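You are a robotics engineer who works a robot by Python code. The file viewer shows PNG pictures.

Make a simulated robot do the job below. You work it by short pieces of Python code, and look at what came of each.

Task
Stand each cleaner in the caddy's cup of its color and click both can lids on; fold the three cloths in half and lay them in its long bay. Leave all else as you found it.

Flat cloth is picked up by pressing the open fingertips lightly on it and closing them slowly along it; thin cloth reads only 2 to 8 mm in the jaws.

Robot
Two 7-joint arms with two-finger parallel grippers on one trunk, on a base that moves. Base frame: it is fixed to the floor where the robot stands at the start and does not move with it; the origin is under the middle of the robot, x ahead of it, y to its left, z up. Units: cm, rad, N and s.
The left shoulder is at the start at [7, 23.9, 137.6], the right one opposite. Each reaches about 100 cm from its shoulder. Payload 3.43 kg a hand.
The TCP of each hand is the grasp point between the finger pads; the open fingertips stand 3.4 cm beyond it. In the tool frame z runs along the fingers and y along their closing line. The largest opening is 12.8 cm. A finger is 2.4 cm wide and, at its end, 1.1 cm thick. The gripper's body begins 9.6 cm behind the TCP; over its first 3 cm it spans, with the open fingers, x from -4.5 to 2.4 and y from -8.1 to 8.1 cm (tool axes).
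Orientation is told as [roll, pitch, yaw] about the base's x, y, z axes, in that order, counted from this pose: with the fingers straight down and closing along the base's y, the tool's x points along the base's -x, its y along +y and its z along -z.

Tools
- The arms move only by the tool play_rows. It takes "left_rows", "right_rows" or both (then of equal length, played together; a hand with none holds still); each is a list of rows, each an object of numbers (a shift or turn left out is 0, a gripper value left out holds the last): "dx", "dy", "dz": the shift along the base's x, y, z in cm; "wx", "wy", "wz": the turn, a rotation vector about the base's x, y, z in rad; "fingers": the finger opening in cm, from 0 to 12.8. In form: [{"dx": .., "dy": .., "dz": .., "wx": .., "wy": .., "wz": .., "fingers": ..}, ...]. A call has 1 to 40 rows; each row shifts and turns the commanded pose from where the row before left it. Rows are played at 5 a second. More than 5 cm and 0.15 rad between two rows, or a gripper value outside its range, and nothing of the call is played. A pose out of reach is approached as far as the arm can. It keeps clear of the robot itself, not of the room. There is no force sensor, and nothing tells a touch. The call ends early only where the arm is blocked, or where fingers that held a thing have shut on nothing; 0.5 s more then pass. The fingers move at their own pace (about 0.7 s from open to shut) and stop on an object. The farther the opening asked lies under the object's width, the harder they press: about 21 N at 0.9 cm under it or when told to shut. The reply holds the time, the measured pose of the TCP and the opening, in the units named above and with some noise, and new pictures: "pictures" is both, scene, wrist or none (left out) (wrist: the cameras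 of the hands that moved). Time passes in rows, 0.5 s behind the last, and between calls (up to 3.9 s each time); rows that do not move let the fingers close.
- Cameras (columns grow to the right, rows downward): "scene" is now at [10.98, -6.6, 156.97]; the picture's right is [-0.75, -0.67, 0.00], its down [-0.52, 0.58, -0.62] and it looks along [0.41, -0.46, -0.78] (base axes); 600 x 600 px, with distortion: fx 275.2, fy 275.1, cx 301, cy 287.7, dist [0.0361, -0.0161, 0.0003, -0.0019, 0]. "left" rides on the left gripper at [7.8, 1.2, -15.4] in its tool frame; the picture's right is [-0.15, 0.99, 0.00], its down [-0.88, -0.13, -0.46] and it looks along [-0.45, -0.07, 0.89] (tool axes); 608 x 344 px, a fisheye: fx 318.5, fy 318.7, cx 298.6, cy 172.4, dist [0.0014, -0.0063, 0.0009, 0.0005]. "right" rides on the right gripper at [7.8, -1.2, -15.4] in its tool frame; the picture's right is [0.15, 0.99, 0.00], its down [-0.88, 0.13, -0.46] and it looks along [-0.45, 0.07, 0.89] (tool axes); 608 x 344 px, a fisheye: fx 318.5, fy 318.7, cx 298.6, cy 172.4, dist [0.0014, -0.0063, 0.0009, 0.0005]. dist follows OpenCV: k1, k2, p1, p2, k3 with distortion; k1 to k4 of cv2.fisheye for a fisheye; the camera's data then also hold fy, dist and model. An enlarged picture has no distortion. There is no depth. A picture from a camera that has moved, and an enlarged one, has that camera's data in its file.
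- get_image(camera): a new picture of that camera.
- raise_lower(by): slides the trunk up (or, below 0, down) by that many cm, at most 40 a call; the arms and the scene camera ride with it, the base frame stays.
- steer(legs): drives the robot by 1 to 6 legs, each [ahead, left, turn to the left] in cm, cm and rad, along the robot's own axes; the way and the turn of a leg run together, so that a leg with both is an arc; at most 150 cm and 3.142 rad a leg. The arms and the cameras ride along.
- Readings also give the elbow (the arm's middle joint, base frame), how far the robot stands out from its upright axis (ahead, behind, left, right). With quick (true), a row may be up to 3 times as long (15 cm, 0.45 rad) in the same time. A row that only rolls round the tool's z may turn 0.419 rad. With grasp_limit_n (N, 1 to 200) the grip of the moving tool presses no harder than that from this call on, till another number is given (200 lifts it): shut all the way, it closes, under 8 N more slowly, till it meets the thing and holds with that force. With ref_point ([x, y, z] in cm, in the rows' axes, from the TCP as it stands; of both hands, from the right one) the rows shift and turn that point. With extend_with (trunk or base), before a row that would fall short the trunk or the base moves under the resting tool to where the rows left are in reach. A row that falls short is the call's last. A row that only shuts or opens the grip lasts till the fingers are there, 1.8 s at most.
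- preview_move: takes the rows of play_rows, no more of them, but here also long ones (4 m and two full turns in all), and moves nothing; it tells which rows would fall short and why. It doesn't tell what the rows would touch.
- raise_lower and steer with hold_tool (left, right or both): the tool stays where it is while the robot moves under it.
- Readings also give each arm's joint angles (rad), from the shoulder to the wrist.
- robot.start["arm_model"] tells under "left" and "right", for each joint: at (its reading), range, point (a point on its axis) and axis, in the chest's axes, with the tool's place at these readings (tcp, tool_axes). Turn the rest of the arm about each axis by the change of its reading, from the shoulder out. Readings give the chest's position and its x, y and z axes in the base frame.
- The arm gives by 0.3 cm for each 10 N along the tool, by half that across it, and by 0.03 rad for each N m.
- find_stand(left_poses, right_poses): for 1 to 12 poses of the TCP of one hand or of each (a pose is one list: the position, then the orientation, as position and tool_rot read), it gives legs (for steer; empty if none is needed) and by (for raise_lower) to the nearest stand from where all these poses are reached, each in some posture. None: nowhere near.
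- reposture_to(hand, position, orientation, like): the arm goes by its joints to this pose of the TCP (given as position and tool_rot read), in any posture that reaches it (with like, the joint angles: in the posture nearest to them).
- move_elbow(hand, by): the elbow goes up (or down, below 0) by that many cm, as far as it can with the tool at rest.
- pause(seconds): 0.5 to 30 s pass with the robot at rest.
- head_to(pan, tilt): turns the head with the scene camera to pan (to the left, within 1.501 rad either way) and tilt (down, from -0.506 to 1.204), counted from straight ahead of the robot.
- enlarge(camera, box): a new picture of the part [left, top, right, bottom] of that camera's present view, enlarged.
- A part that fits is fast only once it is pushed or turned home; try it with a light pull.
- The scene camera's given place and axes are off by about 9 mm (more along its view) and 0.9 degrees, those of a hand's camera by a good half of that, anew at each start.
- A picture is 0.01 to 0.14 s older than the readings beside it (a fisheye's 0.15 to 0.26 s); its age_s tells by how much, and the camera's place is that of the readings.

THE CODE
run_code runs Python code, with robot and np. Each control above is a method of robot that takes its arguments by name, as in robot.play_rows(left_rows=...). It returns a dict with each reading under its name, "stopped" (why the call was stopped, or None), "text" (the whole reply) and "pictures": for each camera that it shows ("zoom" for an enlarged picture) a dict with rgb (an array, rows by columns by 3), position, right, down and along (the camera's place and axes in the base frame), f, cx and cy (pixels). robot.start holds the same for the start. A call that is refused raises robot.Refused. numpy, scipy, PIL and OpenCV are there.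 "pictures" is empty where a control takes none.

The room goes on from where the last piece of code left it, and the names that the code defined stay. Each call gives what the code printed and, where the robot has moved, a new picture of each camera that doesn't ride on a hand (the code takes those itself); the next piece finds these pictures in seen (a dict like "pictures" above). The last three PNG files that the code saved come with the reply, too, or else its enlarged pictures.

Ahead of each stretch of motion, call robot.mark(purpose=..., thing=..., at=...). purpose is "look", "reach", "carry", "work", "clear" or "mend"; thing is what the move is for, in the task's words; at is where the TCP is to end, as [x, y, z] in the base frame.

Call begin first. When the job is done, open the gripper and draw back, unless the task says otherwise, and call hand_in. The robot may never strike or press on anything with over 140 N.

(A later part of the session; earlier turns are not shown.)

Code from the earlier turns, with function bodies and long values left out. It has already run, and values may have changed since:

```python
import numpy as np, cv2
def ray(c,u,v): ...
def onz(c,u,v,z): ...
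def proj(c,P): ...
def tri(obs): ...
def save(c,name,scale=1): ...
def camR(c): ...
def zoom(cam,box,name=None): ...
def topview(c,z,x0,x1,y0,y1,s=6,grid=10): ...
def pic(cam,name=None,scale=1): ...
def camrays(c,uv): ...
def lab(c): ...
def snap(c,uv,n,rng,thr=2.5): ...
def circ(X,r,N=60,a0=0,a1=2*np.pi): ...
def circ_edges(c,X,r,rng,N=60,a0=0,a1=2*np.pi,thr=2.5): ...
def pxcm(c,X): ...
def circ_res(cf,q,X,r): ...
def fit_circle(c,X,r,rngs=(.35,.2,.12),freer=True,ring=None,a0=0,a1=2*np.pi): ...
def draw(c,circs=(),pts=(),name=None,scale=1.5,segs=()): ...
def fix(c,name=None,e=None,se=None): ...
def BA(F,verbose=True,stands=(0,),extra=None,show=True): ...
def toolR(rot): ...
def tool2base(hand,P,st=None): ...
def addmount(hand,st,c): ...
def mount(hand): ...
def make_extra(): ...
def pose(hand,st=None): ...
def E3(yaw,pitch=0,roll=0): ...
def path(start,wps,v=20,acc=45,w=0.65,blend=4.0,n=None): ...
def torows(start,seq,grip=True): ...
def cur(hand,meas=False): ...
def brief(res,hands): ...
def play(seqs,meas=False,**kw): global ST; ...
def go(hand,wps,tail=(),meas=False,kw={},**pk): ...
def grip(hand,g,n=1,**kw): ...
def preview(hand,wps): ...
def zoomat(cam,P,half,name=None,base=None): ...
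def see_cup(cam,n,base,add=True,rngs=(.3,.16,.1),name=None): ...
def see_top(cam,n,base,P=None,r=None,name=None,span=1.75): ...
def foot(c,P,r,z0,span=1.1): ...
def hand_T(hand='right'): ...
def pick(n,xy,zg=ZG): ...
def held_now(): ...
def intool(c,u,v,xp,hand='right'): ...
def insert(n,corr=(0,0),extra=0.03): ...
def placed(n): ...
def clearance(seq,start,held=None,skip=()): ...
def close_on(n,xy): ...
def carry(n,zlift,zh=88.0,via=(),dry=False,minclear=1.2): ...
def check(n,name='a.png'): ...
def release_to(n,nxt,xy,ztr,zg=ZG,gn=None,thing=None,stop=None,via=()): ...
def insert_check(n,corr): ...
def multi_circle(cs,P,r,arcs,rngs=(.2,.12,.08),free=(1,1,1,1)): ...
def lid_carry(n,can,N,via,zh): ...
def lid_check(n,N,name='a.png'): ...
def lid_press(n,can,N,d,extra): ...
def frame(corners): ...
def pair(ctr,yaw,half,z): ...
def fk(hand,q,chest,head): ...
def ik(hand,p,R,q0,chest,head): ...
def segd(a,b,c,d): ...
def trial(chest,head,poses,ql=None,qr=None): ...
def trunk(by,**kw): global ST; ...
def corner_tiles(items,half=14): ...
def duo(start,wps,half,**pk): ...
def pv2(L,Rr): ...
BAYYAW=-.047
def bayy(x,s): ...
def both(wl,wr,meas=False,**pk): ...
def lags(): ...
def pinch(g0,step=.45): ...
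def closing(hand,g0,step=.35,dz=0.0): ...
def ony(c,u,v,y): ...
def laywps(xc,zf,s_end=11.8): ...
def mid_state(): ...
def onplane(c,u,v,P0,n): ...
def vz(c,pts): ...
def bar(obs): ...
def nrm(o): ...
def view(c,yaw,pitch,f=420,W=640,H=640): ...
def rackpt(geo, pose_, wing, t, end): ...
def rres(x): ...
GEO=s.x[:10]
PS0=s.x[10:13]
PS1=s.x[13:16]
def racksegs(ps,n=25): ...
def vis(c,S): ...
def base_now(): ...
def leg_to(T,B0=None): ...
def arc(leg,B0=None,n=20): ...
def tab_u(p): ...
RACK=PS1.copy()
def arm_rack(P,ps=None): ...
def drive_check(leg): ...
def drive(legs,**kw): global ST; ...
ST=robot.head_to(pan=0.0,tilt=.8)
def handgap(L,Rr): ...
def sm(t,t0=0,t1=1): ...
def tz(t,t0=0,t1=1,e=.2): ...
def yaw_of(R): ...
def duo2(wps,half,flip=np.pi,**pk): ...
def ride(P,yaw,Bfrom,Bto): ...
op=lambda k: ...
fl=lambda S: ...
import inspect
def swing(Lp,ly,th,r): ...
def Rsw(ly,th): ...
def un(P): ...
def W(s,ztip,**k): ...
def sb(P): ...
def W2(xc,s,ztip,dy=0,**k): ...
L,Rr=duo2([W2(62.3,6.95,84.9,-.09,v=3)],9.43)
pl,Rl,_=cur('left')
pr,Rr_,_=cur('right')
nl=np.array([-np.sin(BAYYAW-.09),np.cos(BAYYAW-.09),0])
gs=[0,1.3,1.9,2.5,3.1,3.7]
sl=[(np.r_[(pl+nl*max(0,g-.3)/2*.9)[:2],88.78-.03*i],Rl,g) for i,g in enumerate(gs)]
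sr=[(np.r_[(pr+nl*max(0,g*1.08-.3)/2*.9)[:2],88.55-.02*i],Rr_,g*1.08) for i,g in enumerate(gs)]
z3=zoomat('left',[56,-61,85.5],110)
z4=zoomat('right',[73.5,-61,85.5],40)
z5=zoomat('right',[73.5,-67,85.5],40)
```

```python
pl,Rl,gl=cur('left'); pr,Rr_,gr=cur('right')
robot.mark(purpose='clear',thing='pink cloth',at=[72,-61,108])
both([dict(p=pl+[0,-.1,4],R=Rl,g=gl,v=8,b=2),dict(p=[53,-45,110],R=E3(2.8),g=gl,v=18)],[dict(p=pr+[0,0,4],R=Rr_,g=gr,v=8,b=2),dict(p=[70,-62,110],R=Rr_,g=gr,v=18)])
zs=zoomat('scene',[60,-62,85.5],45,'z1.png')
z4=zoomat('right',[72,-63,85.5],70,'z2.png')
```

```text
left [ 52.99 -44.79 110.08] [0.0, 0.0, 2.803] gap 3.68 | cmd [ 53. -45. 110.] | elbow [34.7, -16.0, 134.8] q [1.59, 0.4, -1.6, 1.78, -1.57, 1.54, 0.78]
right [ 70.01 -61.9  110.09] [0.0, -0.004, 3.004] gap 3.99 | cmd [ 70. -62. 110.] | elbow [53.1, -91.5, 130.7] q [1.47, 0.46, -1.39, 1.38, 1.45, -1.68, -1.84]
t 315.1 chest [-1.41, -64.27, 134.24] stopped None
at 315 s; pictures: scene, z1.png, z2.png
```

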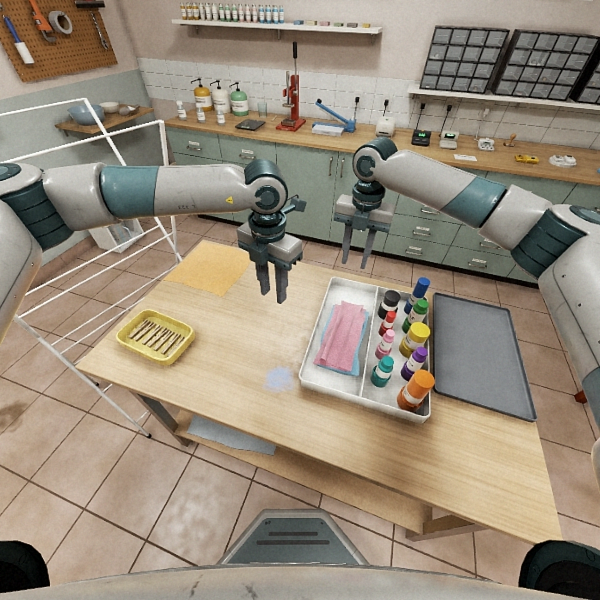

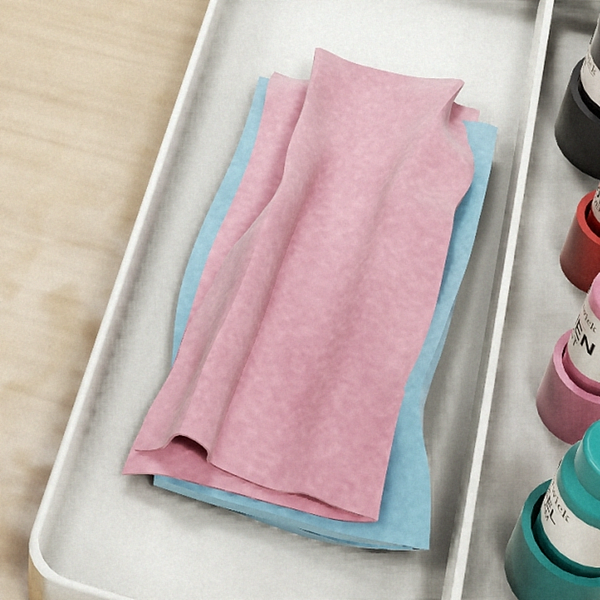

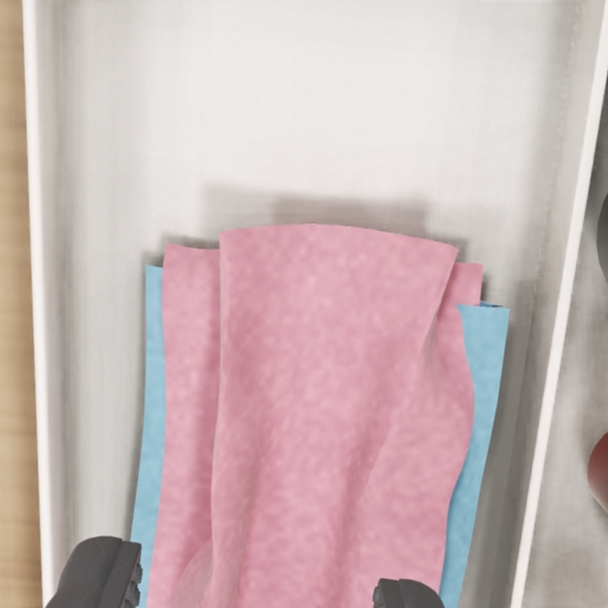

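```python
C=fix(zs); B=fix(z4)
for n_,a_,b_ in (('TR',(316,47),(219,231)),('BR',(272,72),(166,245)),('top fold',(464,82),(458,247)),('low fold',(479,110),(483,264)),('blue',(497,126),(509,309)),('notch',(463,121),(457,304))):
    r=tri([(C,*a_),(B,*b_)]); print(n_,sb(r[0]),r[1])
cl=pic('left'); z3=zoomat('left',[52,-61,85.5],70,'z3.png',base=cl)
```

```text
TR x 74.9 s 5.25 z 86.06 [0.04, 0.04]
BR x 74.4 s 3.39 z 84.18 [0.02, 0.02]
top fold x 74.6 s 12.75 z 86.06 [0.04, 0.04]
low fold x 74.0 s 13.78 z 84.90 [0.04, 0.04]
blue x 72.7 s 14.72 z 85.47 [0.04, 0.04]
notch x 72.8 s 13.08 z 85.21 [0.06, 0.06]
at 315 s; pictures: z3.png
```

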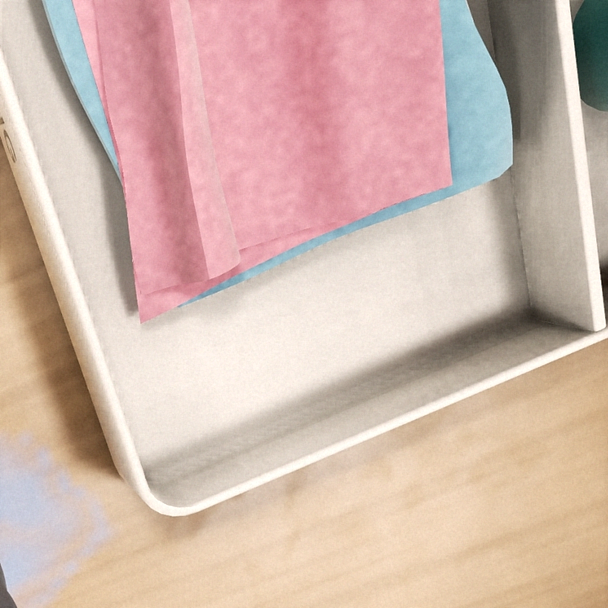

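```python
print(GEO,PS0,PS1,RACK); print(ST['stands out'],ST['trunk travel left (down, up)'])
robot.mark(purpose='look',thing='drying rack',at=[float(x) for x in cur('left')[0]])
r=robot.head_to(pan=0.9,tilt=0.75); cs=pic('scene')
draw(cs,segs=racksegs(PS1),name='scene.png',scale=1.6)
save(topview(cs,0,-70,120,-40,130,s=5,grid=20),'top.png')
print([ (p,round(float(tab_u(np.array(p))),1)) for p in ([5,15],[1.5,20],[0,0],[3,20])])
```

```text
[ 29.04  29.32  24.06  68.5  128.69 105.52  82.12 128.64 105.38  82.14] [67.74 42.53 -0.07] [72.73 32.91 -0.35] [72.73 32.91 -0.35]
[80.0, 30.0, 44.0, 48.0] [-82.3, 11.7]
[([5, 15], -29.2), ([1.5, 20], -33.1), ([0, 0], -33.1), ([3, 20], -31.6)]
at 317 s; pictures: scene, scene.png, top.png
```

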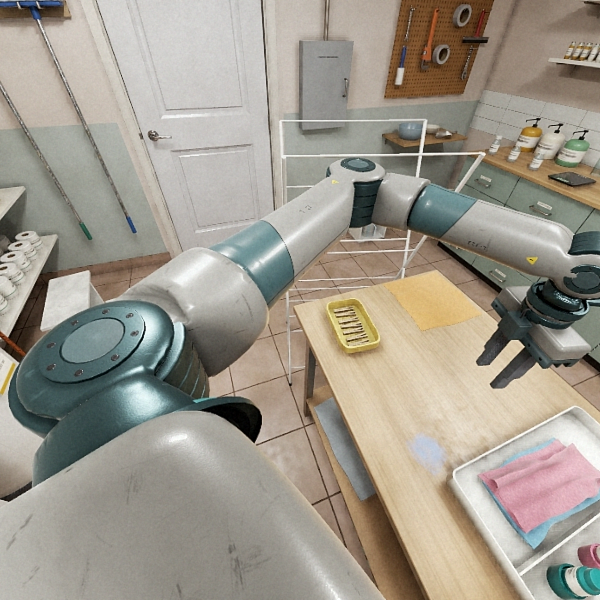

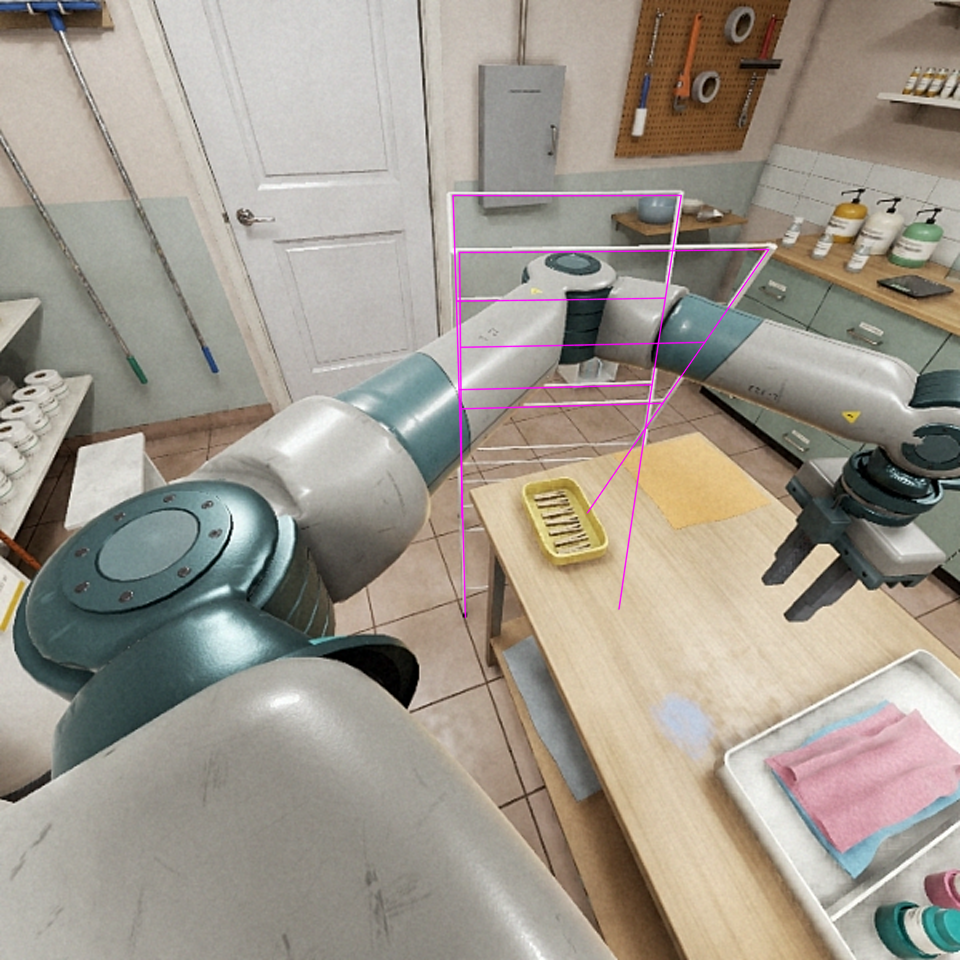

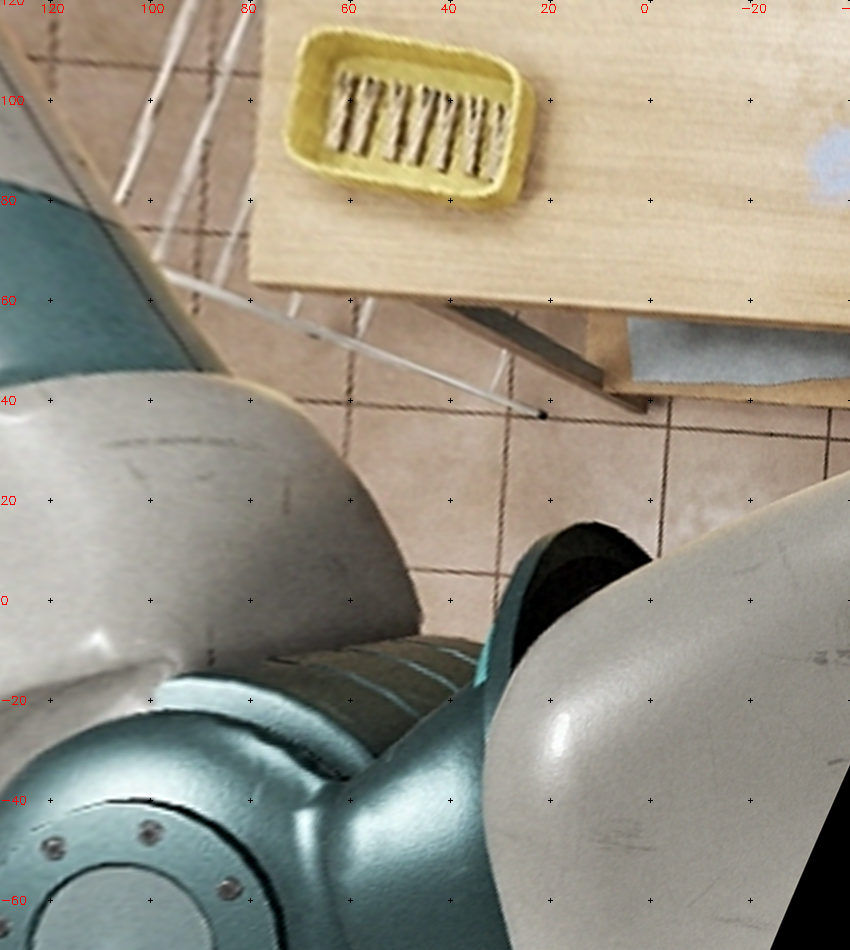

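```python
C=fix(cs)
for z in (30,45): print(z,[onz(C,u,v,z).round(0).tolist() for u,v in ((50,280),(89,271),(41,330))])
cl=pic('left'); cr=pic('right'); save(np.vstack([cl['rgb'],cr['rgb']]),'hands.png',1.5)
save(topview(cl,0,-70,120,-40,160,s=4,grid=20),'top.png')
st=robot.start['pictures']; print(st.keys())
save(np.vstack([st['left']['rgb'],st['right']['rgb']]),'z1.png',1.5)
```

```text
30 [[-85.0, 140.0, 30.0], [-63.0, 141.0, 30.0], [-82.0, 93.0, 30.0]]
45 [[-74.0, 116.0, 45.0], [-55.0, 117.0, 45.0], [-72.0, 75.0, 45.0]]
dict_keys(['scene', 'right', 'left'])
at 317 s; pictures: hands.png, top.png, z1.png
```

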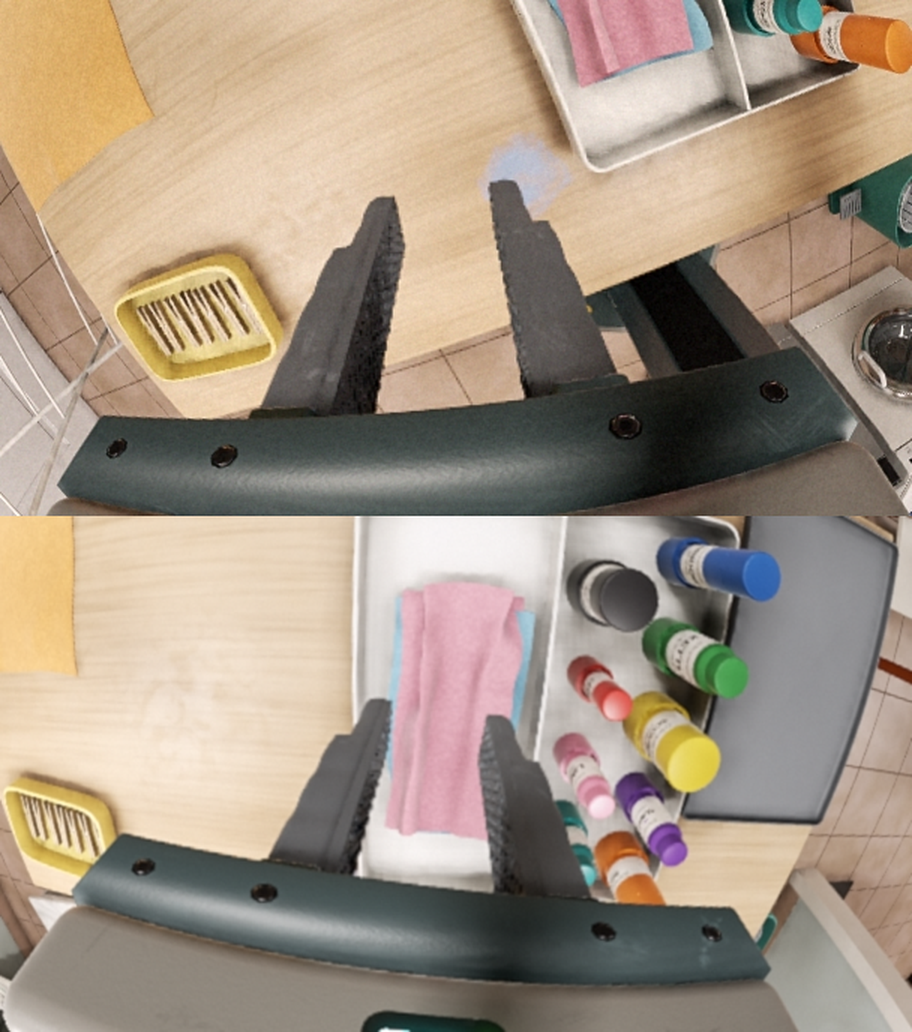

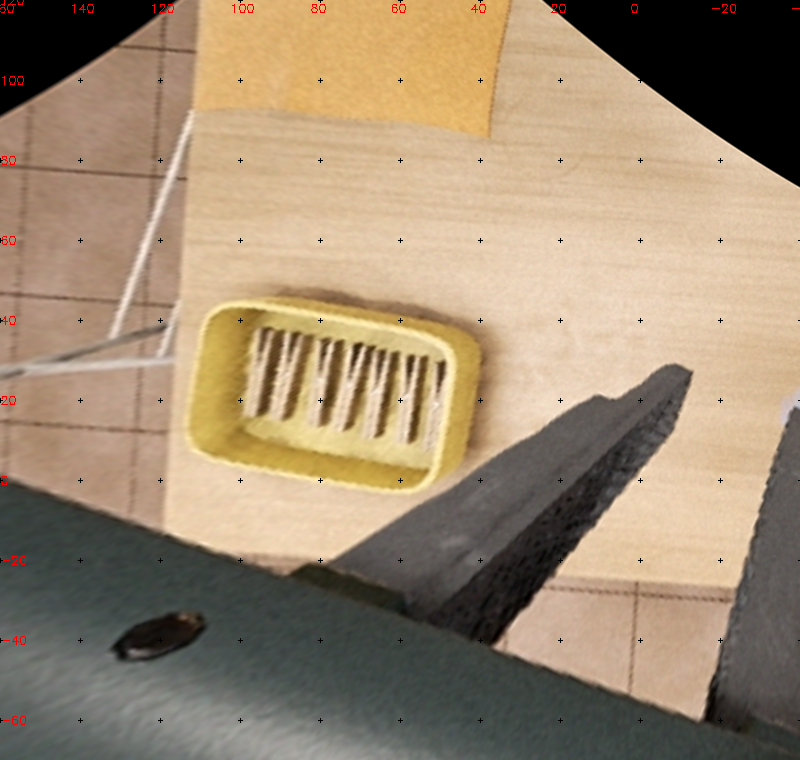

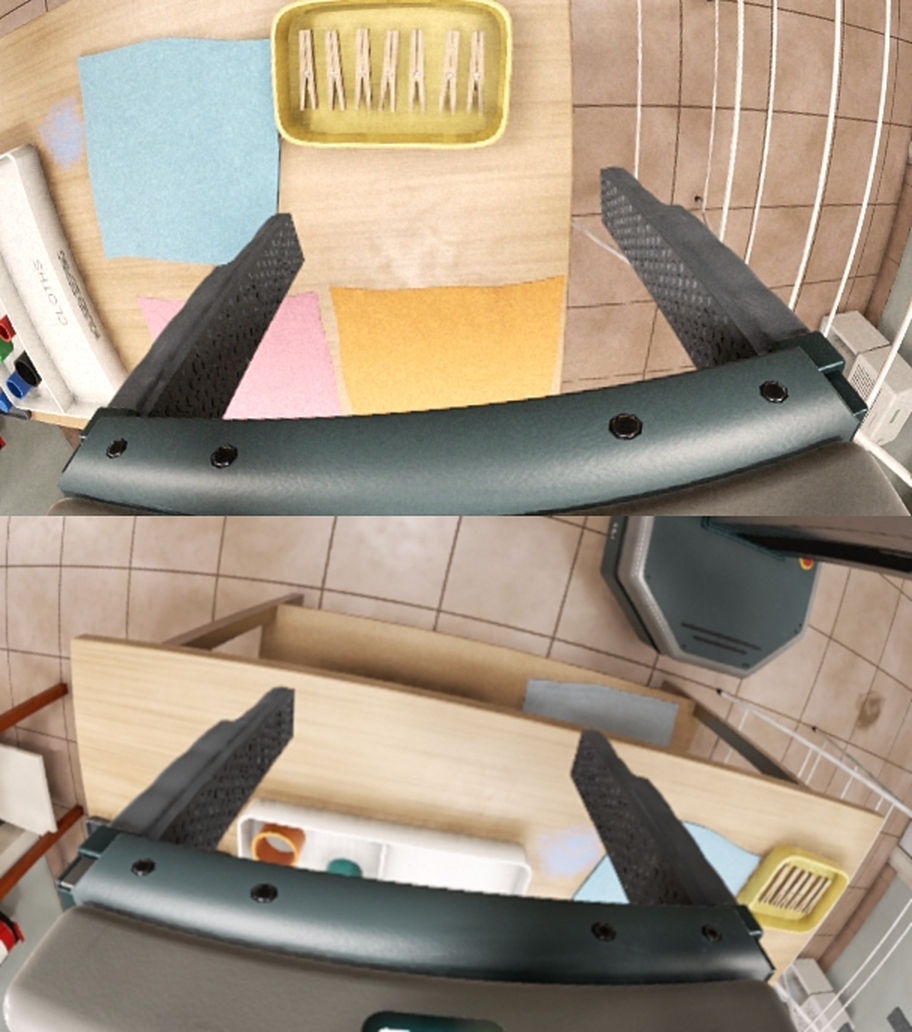

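```python
BR_=np.array([2.0,19.0,-0.15]); chz=145.7
def railmid(ps,wing): 
    a=np.array(rackpt(GEO,ps,wing,128.7,-1)); b=np.array(rackpt(GEO,ps,wing,128.7,1)); return (a+b)/2
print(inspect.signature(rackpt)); 
for w in (-1,1,0): 
    try: print(w,railmid(PS1,w),railmid(PS0,w))
    except Exception as e: print(w,e)
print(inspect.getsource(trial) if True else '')
```

```text
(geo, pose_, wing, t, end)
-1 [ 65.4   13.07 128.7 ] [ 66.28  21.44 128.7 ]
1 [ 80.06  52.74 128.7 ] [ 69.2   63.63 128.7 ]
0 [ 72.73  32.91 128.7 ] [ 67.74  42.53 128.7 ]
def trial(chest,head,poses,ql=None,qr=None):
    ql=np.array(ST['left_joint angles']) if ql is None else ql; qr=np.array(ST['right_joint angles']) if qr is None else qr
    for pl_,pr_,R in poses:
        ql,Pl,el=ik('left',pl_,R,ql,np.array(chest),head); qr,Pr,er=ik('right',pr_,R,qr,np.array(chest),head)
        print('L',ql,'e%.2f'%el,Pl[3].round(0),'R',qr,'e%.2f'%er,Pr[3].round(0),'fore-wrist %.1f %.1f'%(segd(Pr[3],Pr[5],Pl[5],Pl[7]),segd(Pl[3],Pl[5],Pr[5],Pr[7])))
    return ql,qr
at 317 s; pictures: none, as the robot has not moved
```

```python
R1=E3(PS1[2]+np.pi); R0_=E3(PS0[2]+np.pi); up=np.array([0,0,8.5])
poses=[(railmid(PS1,1)+up,railmid(PS1,-1)+up,R1),(railmid(PS1,1),railmid(PS1,-1),R1),(railmid(PS0,1),railmid(PS0,-1),R0_),(railmid(PS0,1)+up,railmid(PS0,-1)+up,R0_)]
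for B in ([2,19,-.15],[2,22,0],[1,24,.1]):
    print(B); trial([B[0]+.5,B[1],chz],B[2],poses)
leg=leg_to([2,22,0]); A_=arc(leg); print(leg,np.round(A_[::max(1,len(A_)//8)],1),4.3-tab_u(A_).max())
```

```text
[2, 19, -0.15]
L [ 1.79  0.75 -1.56  1.04 -1.51  1.8   0.09] e0.01 [ 49.  64. 153.] R [ 1.68  0.12 -1.32  1.33  1.62 -1.85 -1.71] e0.00 [ 47. -14. 151.] fore-wrist 42.3 42.3
L [ 1.67  0.79 -1.58  1.12 -1.54  1.67  0.12] e0.00 [ 49.  65. 149.] R [ 1.56  0.15 -1.38  1.4   1.53 -1.76 -1.69] e0.00 [ 47. -15. 146.] fore-wrist 42.3 42.3
L [ 1.7   1.16 -1.57  1.49 -1.53  1.69  0.42] e0.00 [ 38.  76. 148.] R [ 1.58 -0.04 -1.39  1.22  1.52 -1.74 -1.97] e0.00 [ 48.  -7. 147.] fore-wrist 42.3 42.3
L [ 1.83  1.12 -1.53  1.43 -1.5   1.85  0.41] e0.00 [ 39.  76. 151.] R [ 1.7  -0.07 -1.33  1.14  1.59 -1.83 -1.99] e0.00 [ 48.  -6. 152.] fore-wrist 42.3 42.3
[2, 22, 0]
L [ 1.77  0.45 -1.56  0.83 -1.51  1.77  0.03] e0.01 [ 48.  62. 154.] R [ 1.66  0.39 -1.31  1.53  1.65 -1.87 -1.63] e0.00 [ 50. -15. 151.] fore-wrist 42.3 42.2
L [ 1.66  0.5  -1.57  0.92 -1.53  1.66  0.08] e0.00 [ 48.  64. 149.] R [ 1.55  0.42 -1.36  1.59  1.56 -1.77 -1.61] e0.00 [ 50. -16. 146.] fore-wrist 42.3 42.3
L [ 1.68  0.89 -1.57  1.41 -1.52  1.67  0.45] e0.00 [ 39.  77. 149.] R [ 1.56  0.23 -1.38  1.45  1.54 -1.76 -1.86] e0.00 [ 52.  -8. 146.] fore-wrist 42.3 42.3
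L [ 1.8   0.85 -1.54  1.34 -1.47  1.8   0.43] e0.00 [ 39.  76. 153.] R [ 1.68  0.21 -1.32  1.38  1.63 -1.85 -1.88] e0.00 [ 51.  -7. 151.] fore-wrist 42.3 42.3
[1, 24, 0.1]
L [ 1.77  0.16 -1.56  0.47 -1.52  1.76 -0.14] e0.04 [ 47.  57. 154.] R [ 1.66  0.56 -1.3   1.61  1.66 -1.88 -1.62] e0.00 [ 50. -15. 150.] fore-wrist 42.3 41.1
L [ 1.66  0.23 -1.57  0.64 -1.54  1.65 -0.05] e0.00 [ 47.  60. 149.] R [ 1.54  0.59 -1.35  1.67  1.57 -1.78 -1.61] e0.00 [ 50. -16. 145.] fore-wrist 42.3 41.9
L [ 1.67  0.68 -1.57  1.28 -1.52  1.66  0.43] e0.01 [ 38.  77. 149.] R [ 1.55  0.41 -1.37  1.54  1.55 -1.77 -1.84] e0.00 [ 52.  -9. 146.] fore-wrist 42.3 42.3
L [ 1.78  0.65 -1.54  1.2  -1.47  1.78  0.4 ] e0.00 [ 38.  76. 153.] R [ 1.67  0.38 -1.32  1.48  1.64 -1.87 -1.85] e0.00 [ 52.  -8. 151.] fore-wrist 42.3 42.3
[14.993876583324104, 85.44216247974519, -0.252157604093114] [[ -2.1 -64.4   0.3]
 [ -2.7 -55.8   0.2]
 [ -3.  -47.1   0.2]
 [ -3.2 -38.4   0.2]
 [ -3.1 -29.7   0.2]
 [ -2.8 -21.1   0.1]
 [ -2.3 -12.4   0.1]
 [ -1.5  -3.8   0.1]
 [ -0.6   4.8   0.1]
 [  0.6  13.4   0. ]
 [  2.   22.    0. ]] 34.83651199999999
at 317 s; pictures: none, as the robot has not moved
```

```python
BR_=np.array([2.0,21.0,-0.08])
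pl,yl_=ride(railmid(PS1,1)+up,PS1[2]+np.pi,BR_,base_now()); pr,_=ride(railmid(PS1,-1)+up,PS1[2]+np.pi,BR_,base_now()); print(pl,pr,yl_)
robot.mark(purpose='mend',thing='drying rack',at=[float(x) for x in railmid(PS1,-1)+up])
trunk(11.4)
wl=[dict(p=pl,R=E3(yl_),g=6.0,v=22)]; wr=[dict(p=pr,R=E3(yl_),g=6.0,v=22)]
sl=path(cur('left'),wl); sr=path(cur('right'),wr); n=max(len(sl),len(sr)); sl=path(cur('left'),wl,n=n); sr=path(cur('right'),wr,n=n)
print(n,pv2(sl,sr),'gap',handgap(sl,sr))
ch=np.array(ST['chest position']); hd=base_now()[2]; mins=[]
for hand,seq in (('left',sl),('right',sr)):
    q=np.array(ST[hand+'_joint angles']); m_=[]
    for p,R,g in seq:
        q,P,e=ik(hand,p,R,q,ch,hd); m_.append(arm_rack(P))
    mins.append(min(m_))
print(mins)
if min(mins)>6: play({'left':sl,'right':sr})
leg=leg_to(list(BR_)); print(leg); drive_check(leg)
```

```text
[ 61.32  -8.96 137.2 ] [ 60.4  -51.24 137.2 ] 3.119788764163318
left [ 53.04 -44.75 121.35] [0.0, 0.0, 2.803] gap 3.68 | cmd [ 53.04 -44.75 121.35] | elbow [34.7, -16.0, 146.3] q [1.6, 0.4, -1.61, 1.78, -1.56, 1.54, 0.78]
right [ 70.08 -61.81 121.41] [0.0, -0.004, 3.004] gap 3.99 | cmd [ 70.08 -61.81 121.41] | elbow [53.2, -91.5, 142.4] q [1.48, 0.46, -1.41, 1.38, 1.47, -1.67, -1.84]
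t 318.8 chest [-1.33, -64.22, 145.38] stopped None
12 every row is in reach gap 5.1
[18.9, 54.6]
left [ 61.26  -9.14 137.19] [0.004, -0.002, 3.116] gap 5.96 | cmd [ 61.32  -8.96 137.2 ] | elbow [27.6, -8.6, 153.8] q [1.79, 0.63, -1.56, 1.0, -1.49, 1.78, 0.1]
right [ 60.29 -51.35 137.21] [0.003, 0.005, 3.122] gap 5.99 | cmd [ 60.4  -51.24 137.2 ] | elbow [52.8, -84.0, 154.1] q [1.76, 0.28, -1.44, 1.47, 1.73, -1.77, -1.66]
t 322.6 chest [-1.4, -64.07, 145.65] stopped None
[11.50131914935844, 85.14037947127443, -0.332157604093114]
end [ 2.   21.   -0.08] base to shelf 34.8 arms to rack [9.3 9.4]
at 323 s; pictures: scene
```

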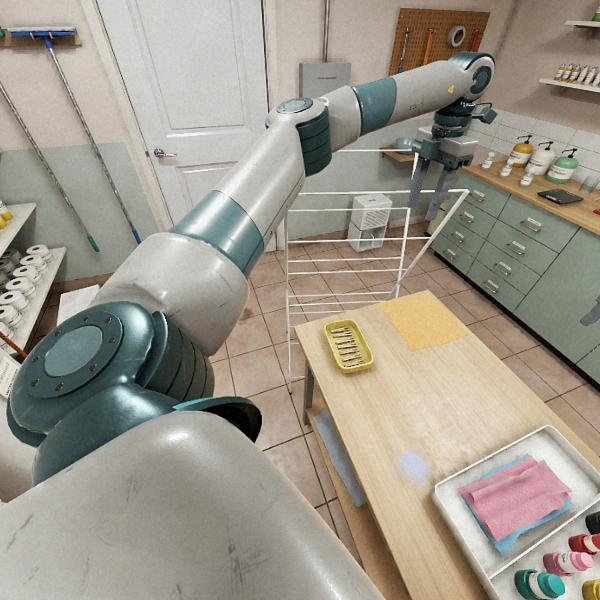

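```python
robot.mark(purpose='mend',thing='drying rack',at=[float(x) for x in railmid(PS1,-1)+up])
robot.head_to(pan=0.25,tilt=0.75)
drive([[float(x) for x in leg]])
cs=pic('scene'); draw(cs,segs=racksegs(PS1),name='scene.png',scale=1.6)
cl=pic('left'); cr=pic('right')
draw(cl,segs=racksegs(PS1),name='l.png',scale=1.5); draw(cr,segs=racksegs(PS1),name='r.png',scale=1.5)
```

```text
left [ 79.31  53.51 137.33] [0.002, -0.002, 2.791] gap 5.96 | cmd [ 79.31  53.51 137.33] | elbow [47.6, 64.8, 153.9] q [1.8, 0.63, -1.56, 0.99, -1.49, 1.78, 0.1]
right [ 64.87  13.8  137.25] [0.004, 0.005, 2.798] gap 5.99 | cmd [ 64.87  13.8  137.25] | elbow [47.3, -14.6, 154.1] q [1.76, 0.28, -1.44, 1.47, 1.73, -1.77, -1.66]
t 329.0 chest [2.34, 21.54, 145.66] stopped None
[2.13, 21.75, -0.075] [ 2.13 21.75 -0.07] u -32.605630999999995
at 329 s; pictures: scene, scene.png, l.png, r.png
```

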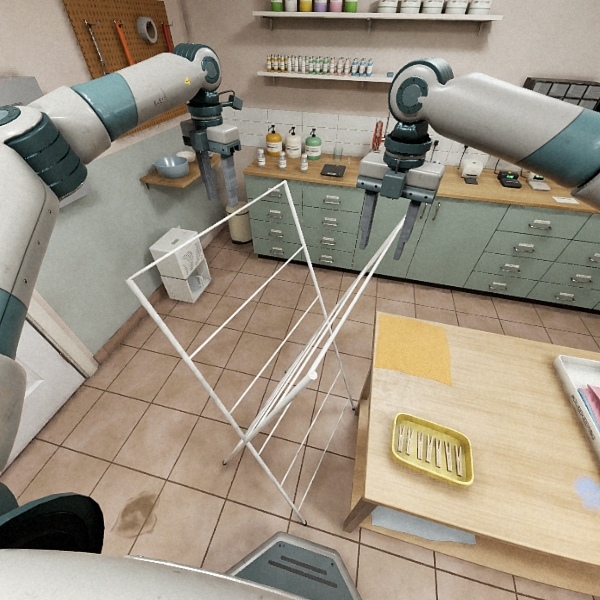

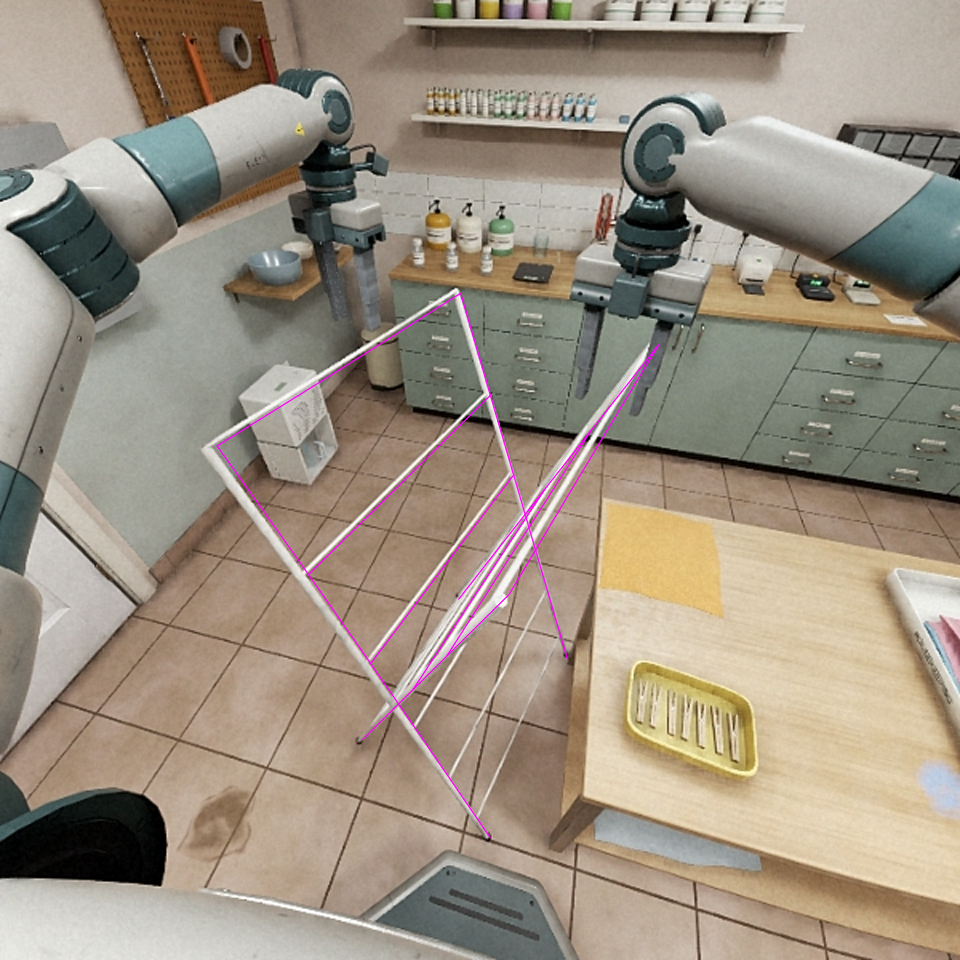

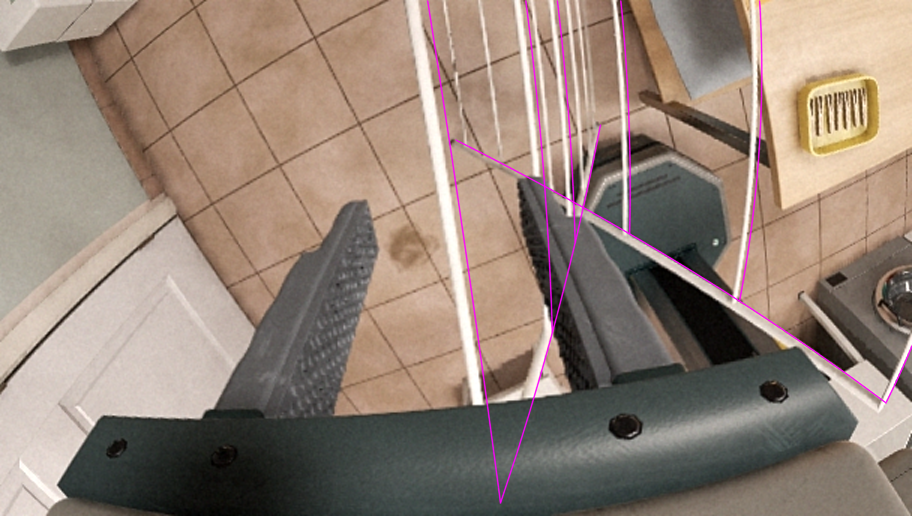

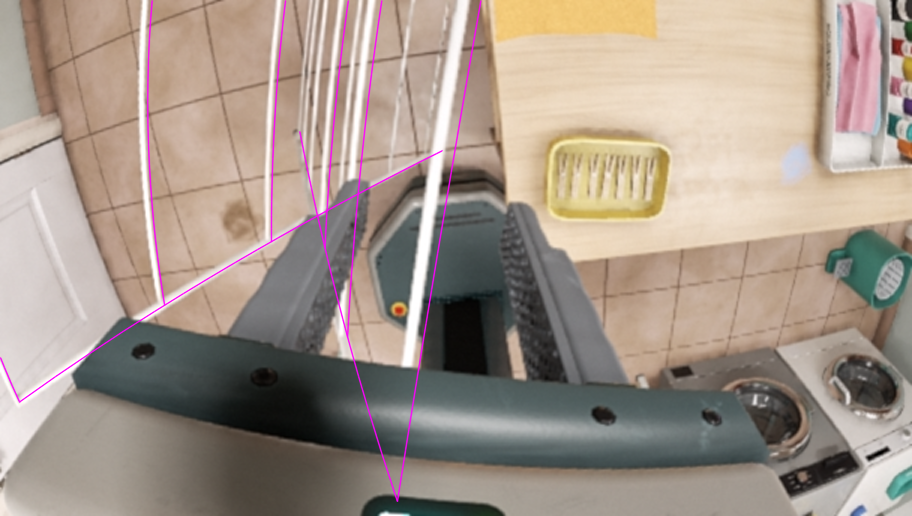

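```python
A=fix(cl);B=fix(cr);C=fix(cs)
def line_fit(P):
    P=np.array(P); d=P[-1]-P[0]; return P.mean(0),np.arctan2(d[1],d[0])
PLr=[onz(A,u/1.5,v/1.5,128.7) for u,v in ((476,400),(447,200),(413,5))]; PRr=[onz(B,u/1.5,v/1.5,128.7) for u,v in ((409,365),(432,200),(463,5))]
print(np.round(PLr,2),line_fit(PLr)); print(np.round(PRr,2),line_fit(PRr))
nv=np.array([-np.sin(PS1[2]),np.cos(PS1[2]),0])
print('offsets',[round(float((p-railmid(PS1,1))@nv),2) for p in PLr],[round(float((p-railmid(PS1,-1))@nv),2) for p in PRr])
print('scene corners',[onz(C,u,v,128.7).round(1).tolist() for u,v in ((130,281),(286,182),(313,374))])
print('model',[np.round(rackpt(GEO,PS1,w,128.7,e),1).tolist() for w,e in ((1,-1),(1,1),(-1,-1))])
print('feet',[onz(C,u,v,0.7).round(1).tolist() for u,v in ((305,523),(224,463),(354,409))])
print('model',[np.round(rackpt(GEO,PS1,w,0,e),1).tolist() for w,e in ((1,-1),(-1,-1),(1,1))])
print('model0',[np.round(rackpt(GEO,PS0,w,0,e),1).tolist() for w,e in ((1,-1),(-1,-1),(1,1))])
```

```text
[[ 64.88  59.03 128.7 ]
 [ 78.12  54.01 128.7 ]
 [ 87.49  50.68 128.7 ]] (array([ 76.83,  54.58, 128.7 ]), np.float64(-0.35377624281843895))
[[ 53.2   18.23 128.7 ]
 [ 64.02  14.37 128.7 ]
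 [ 73.85  10.79 128.7 ]] (array([ 63.69,  14.46, 128.7 ]), np.float64(-0.3459659361318325))
offsets [0.64, 0.52, 0.65] [0.61, 0.74, 0.79]
scene corners [[51.5, 63.3, 128.7], [108.0, 43.1, 128.7], [37.5, 23.8, 128.7]]
model [[52.6, 62.9, 128.7], [107.6, 42.6, 128.7], [38.2, 23.1, 128.7]]
feet [[36.8, 21.0, 0.7], [52.9, 66.3, 0.7], [92.9, 0.3, 0.7]]
model [[36.9, 20.5, 0.0], [53.8, 65.5, 0.0], [91.9, 0.2, 0.0]]
model0 [[36.8, 20.6, 0.0], [40.4, 68.5, 0.0], [95.3, 16.5, 0.0]]
at 329 s; pictures: none, as the robot has not moved
```

```python
gl_=railmid(PS1,1)+nv*.58+[0,0,.3]; gr_=railmid(PS1,-1)+nv*.72+[0,0,.3]
robot.mark(purpose='mend',thing='drying rack',at=[float(x) for x in gr_])
both([dict(p=gl_,R=R1,g=3.5,v=10)],[dict(p=gr_,R=R1,g=3.5,v=10)])
play({'left':[(gl_,R1,0.)],'right':[(gr_,R1,0.)]}); lags()
cl=pic('left'); cr=pic('right'); save(np.vstack([cl['rgb'],cr['rgb']]),'hands.png',1.5)
```

```text
left [ 80.26  53.46 128.93] [0.002, 0.002, 2.789] gap 3.49 | cmd [ 80.26  53.28 129.  ] | elbow [48.0, 65.3, 149.6] q [1.68, 0.64, -1.57, 1.03, -1.53, 1.66, 0.11]
right [ 65.69  13.88 128.96] [-0.002, 0.004, 2.786] gap 3.39 | cmd [ 65.65  13.75 129.  ] | elbow [47.9, -15.2, 148.9] q [1.64, 0.3, -1.48, 1.5, 1.62, -1.68, -1.65]
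t 331.7 chest [2.4, 21.68, 145.65] stopped None
left [ 80.26  53.66 128.99] [0.003, 0.002, 2.792] gap 0.59 | cmd [ 80.26  53.28 129.  ] | elbow [47.9, 65.4, 149.6] q [1.68, 0.65, -1.57, 1.03, -1.53, 1.66, 0.11]
right [ 65.69  13.86 128.96] [0.0, 0.002, 2.791] gap 0.59 | cmd [ 65.65  13.75 129.  ] | elbow [47.9, -15.3, 149.0] q [1.64, 0.3, -1.48, 1.5, 1.62, -1.68, -1.65]
t 332.3 chest [2.44, 21.74, 145.65] stopped None
lag {'left': [0.0, 0.38, -0.01], 'right': [0.04, 0.11, -0.04]}
at 332 s; pictures: scene, hands.png
```

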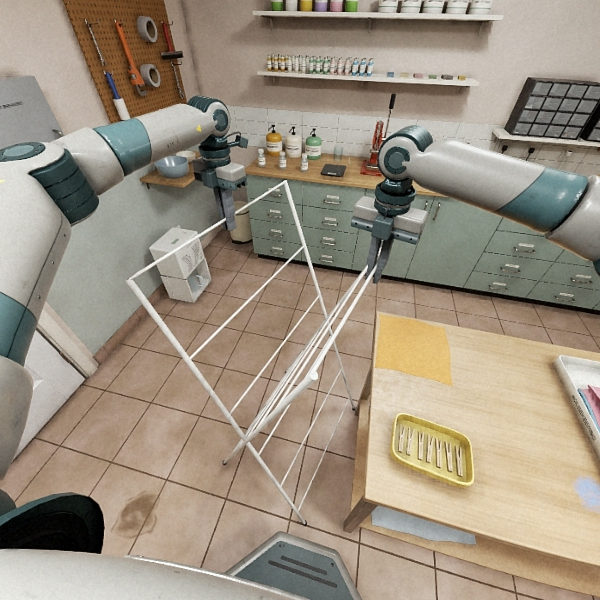

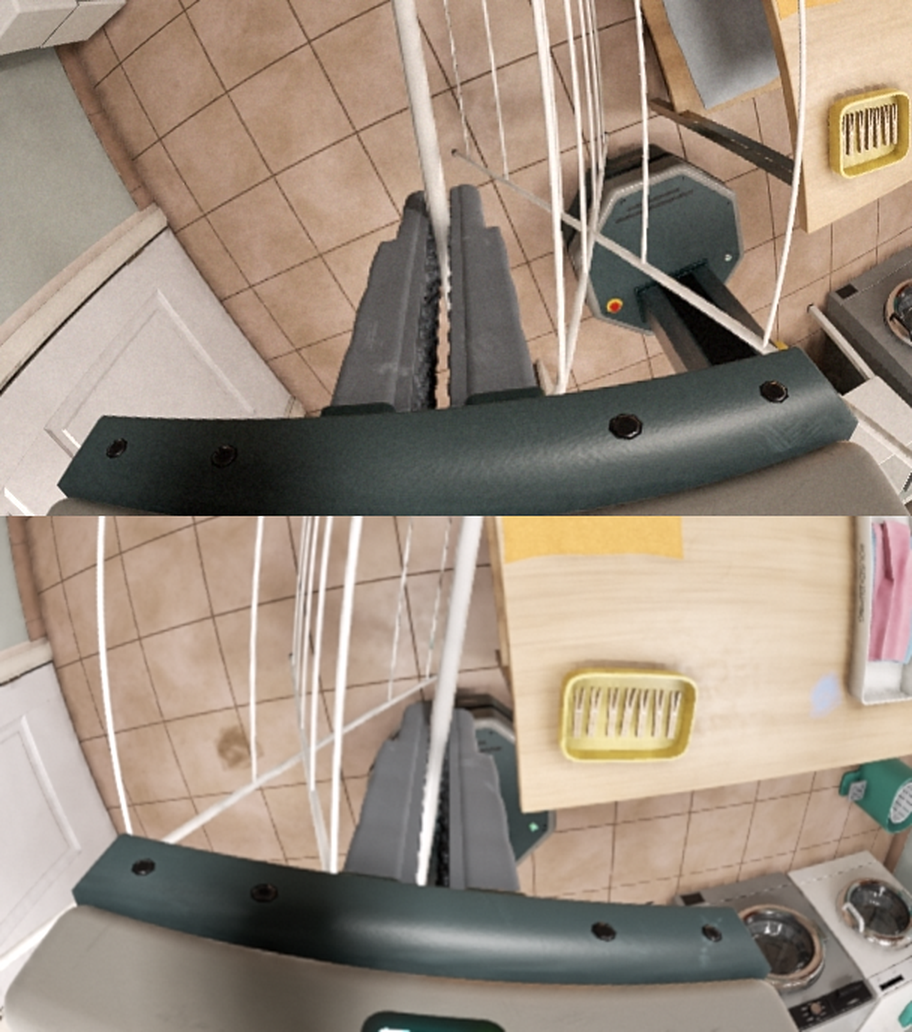

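```python
gl_=gl_+[0,.15,0]
robot.mark(purpose='mend',thing='drying rack',at=[float(x) for x in gr_+[0,0,2]])
both([dict(p=gl_+[0,0,2],R=R1,g=0,v=3)],[dict(p=gr_+[0,0,2],R=R1,g=0,v=3)]); lags()
cs=pic('scene'); z1=zoomat('scene',[45,40,2],70,'z1.png',base=cs)
draw(cs,segs=racksegs(PS1+np.r_[nv[:2]*.65,0]),name='scene.png',scale=1.6)
```

```text
left [ 80.34  53.69 130.92] [0.002, 0.004, 2.794] gap 0.6 | cmd [ 80.26  53.43 131.  ] | elbow [47.8, 65.4, 150.7] q [1.71, 0.64, -1.57, 1.02, -1.52, 1.69, 0.11]
right [ 65.77  13.88 130.9 ] [0.0, 0.004, 2.793] gap 0.6 | cmd [ 65.65  13.75 131.  ] | elbow [47.8, -15.2, 150.4] q [1.68, 0.3, -1.48, 1.5, 1.65, -1.69, -1.66]
t 333.5 chest [2.63, 21.71, 145.69] stopped None
lag {'left': [0.08, 0.26, -0.08], 'right': [0.12, 0.13, -0.1]}
at 334 s; pictures: scene, z1.png, scene.png
```

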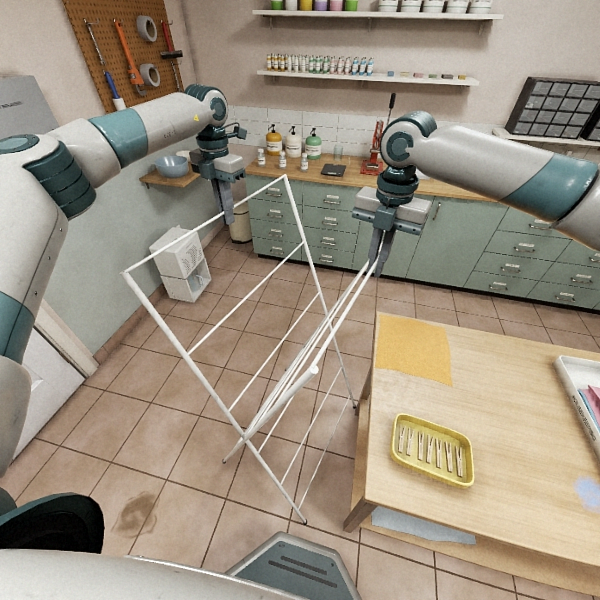

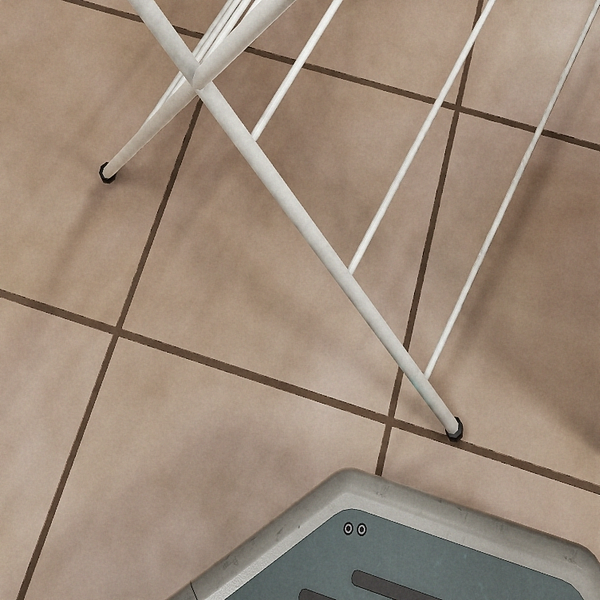

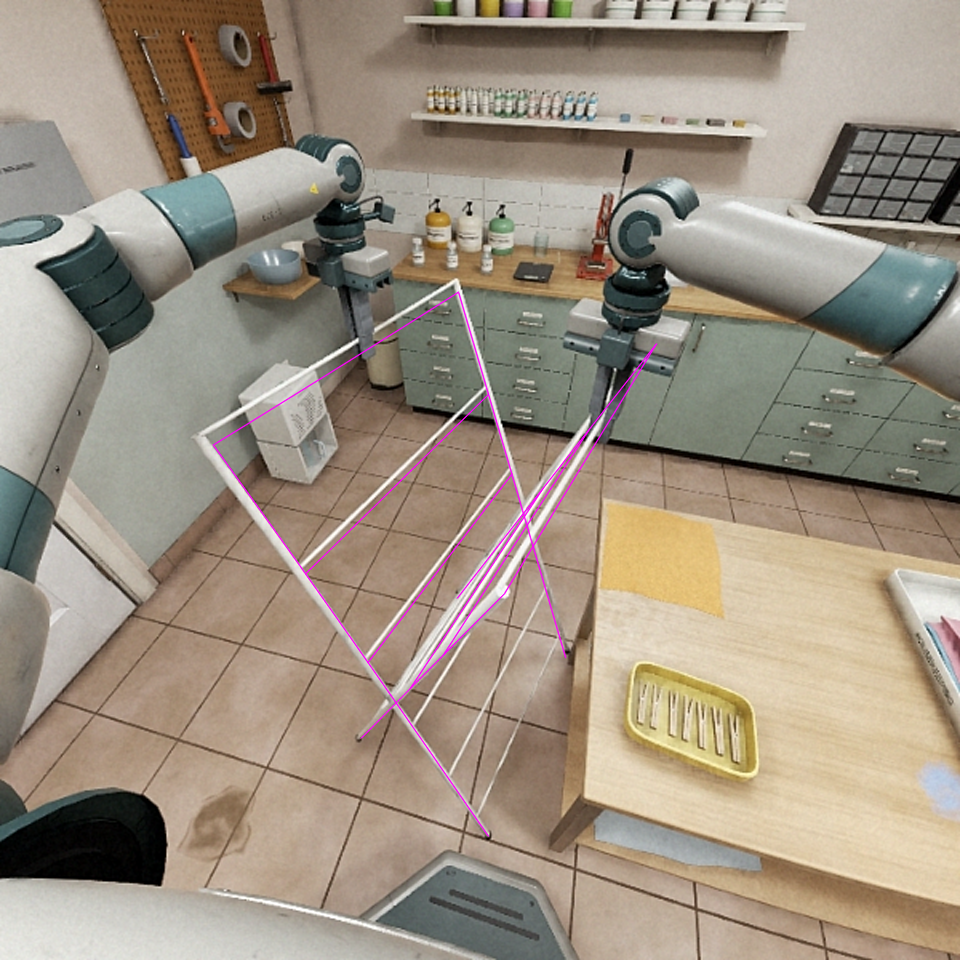

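```python
s0=dict(robot.start['pictures']['left']); s0['cam']='left'; s1=dict(robot.start['pictures']['right']); s1['cam']='right'
draw(s0,segs=racksegs(PS0),name='l.png',scale=1.7); draw(s1,segs=racksegs(PS0),name='r.png',scale=1.7)
```

```text
at 334 s; pictures: l.png, r.png
```

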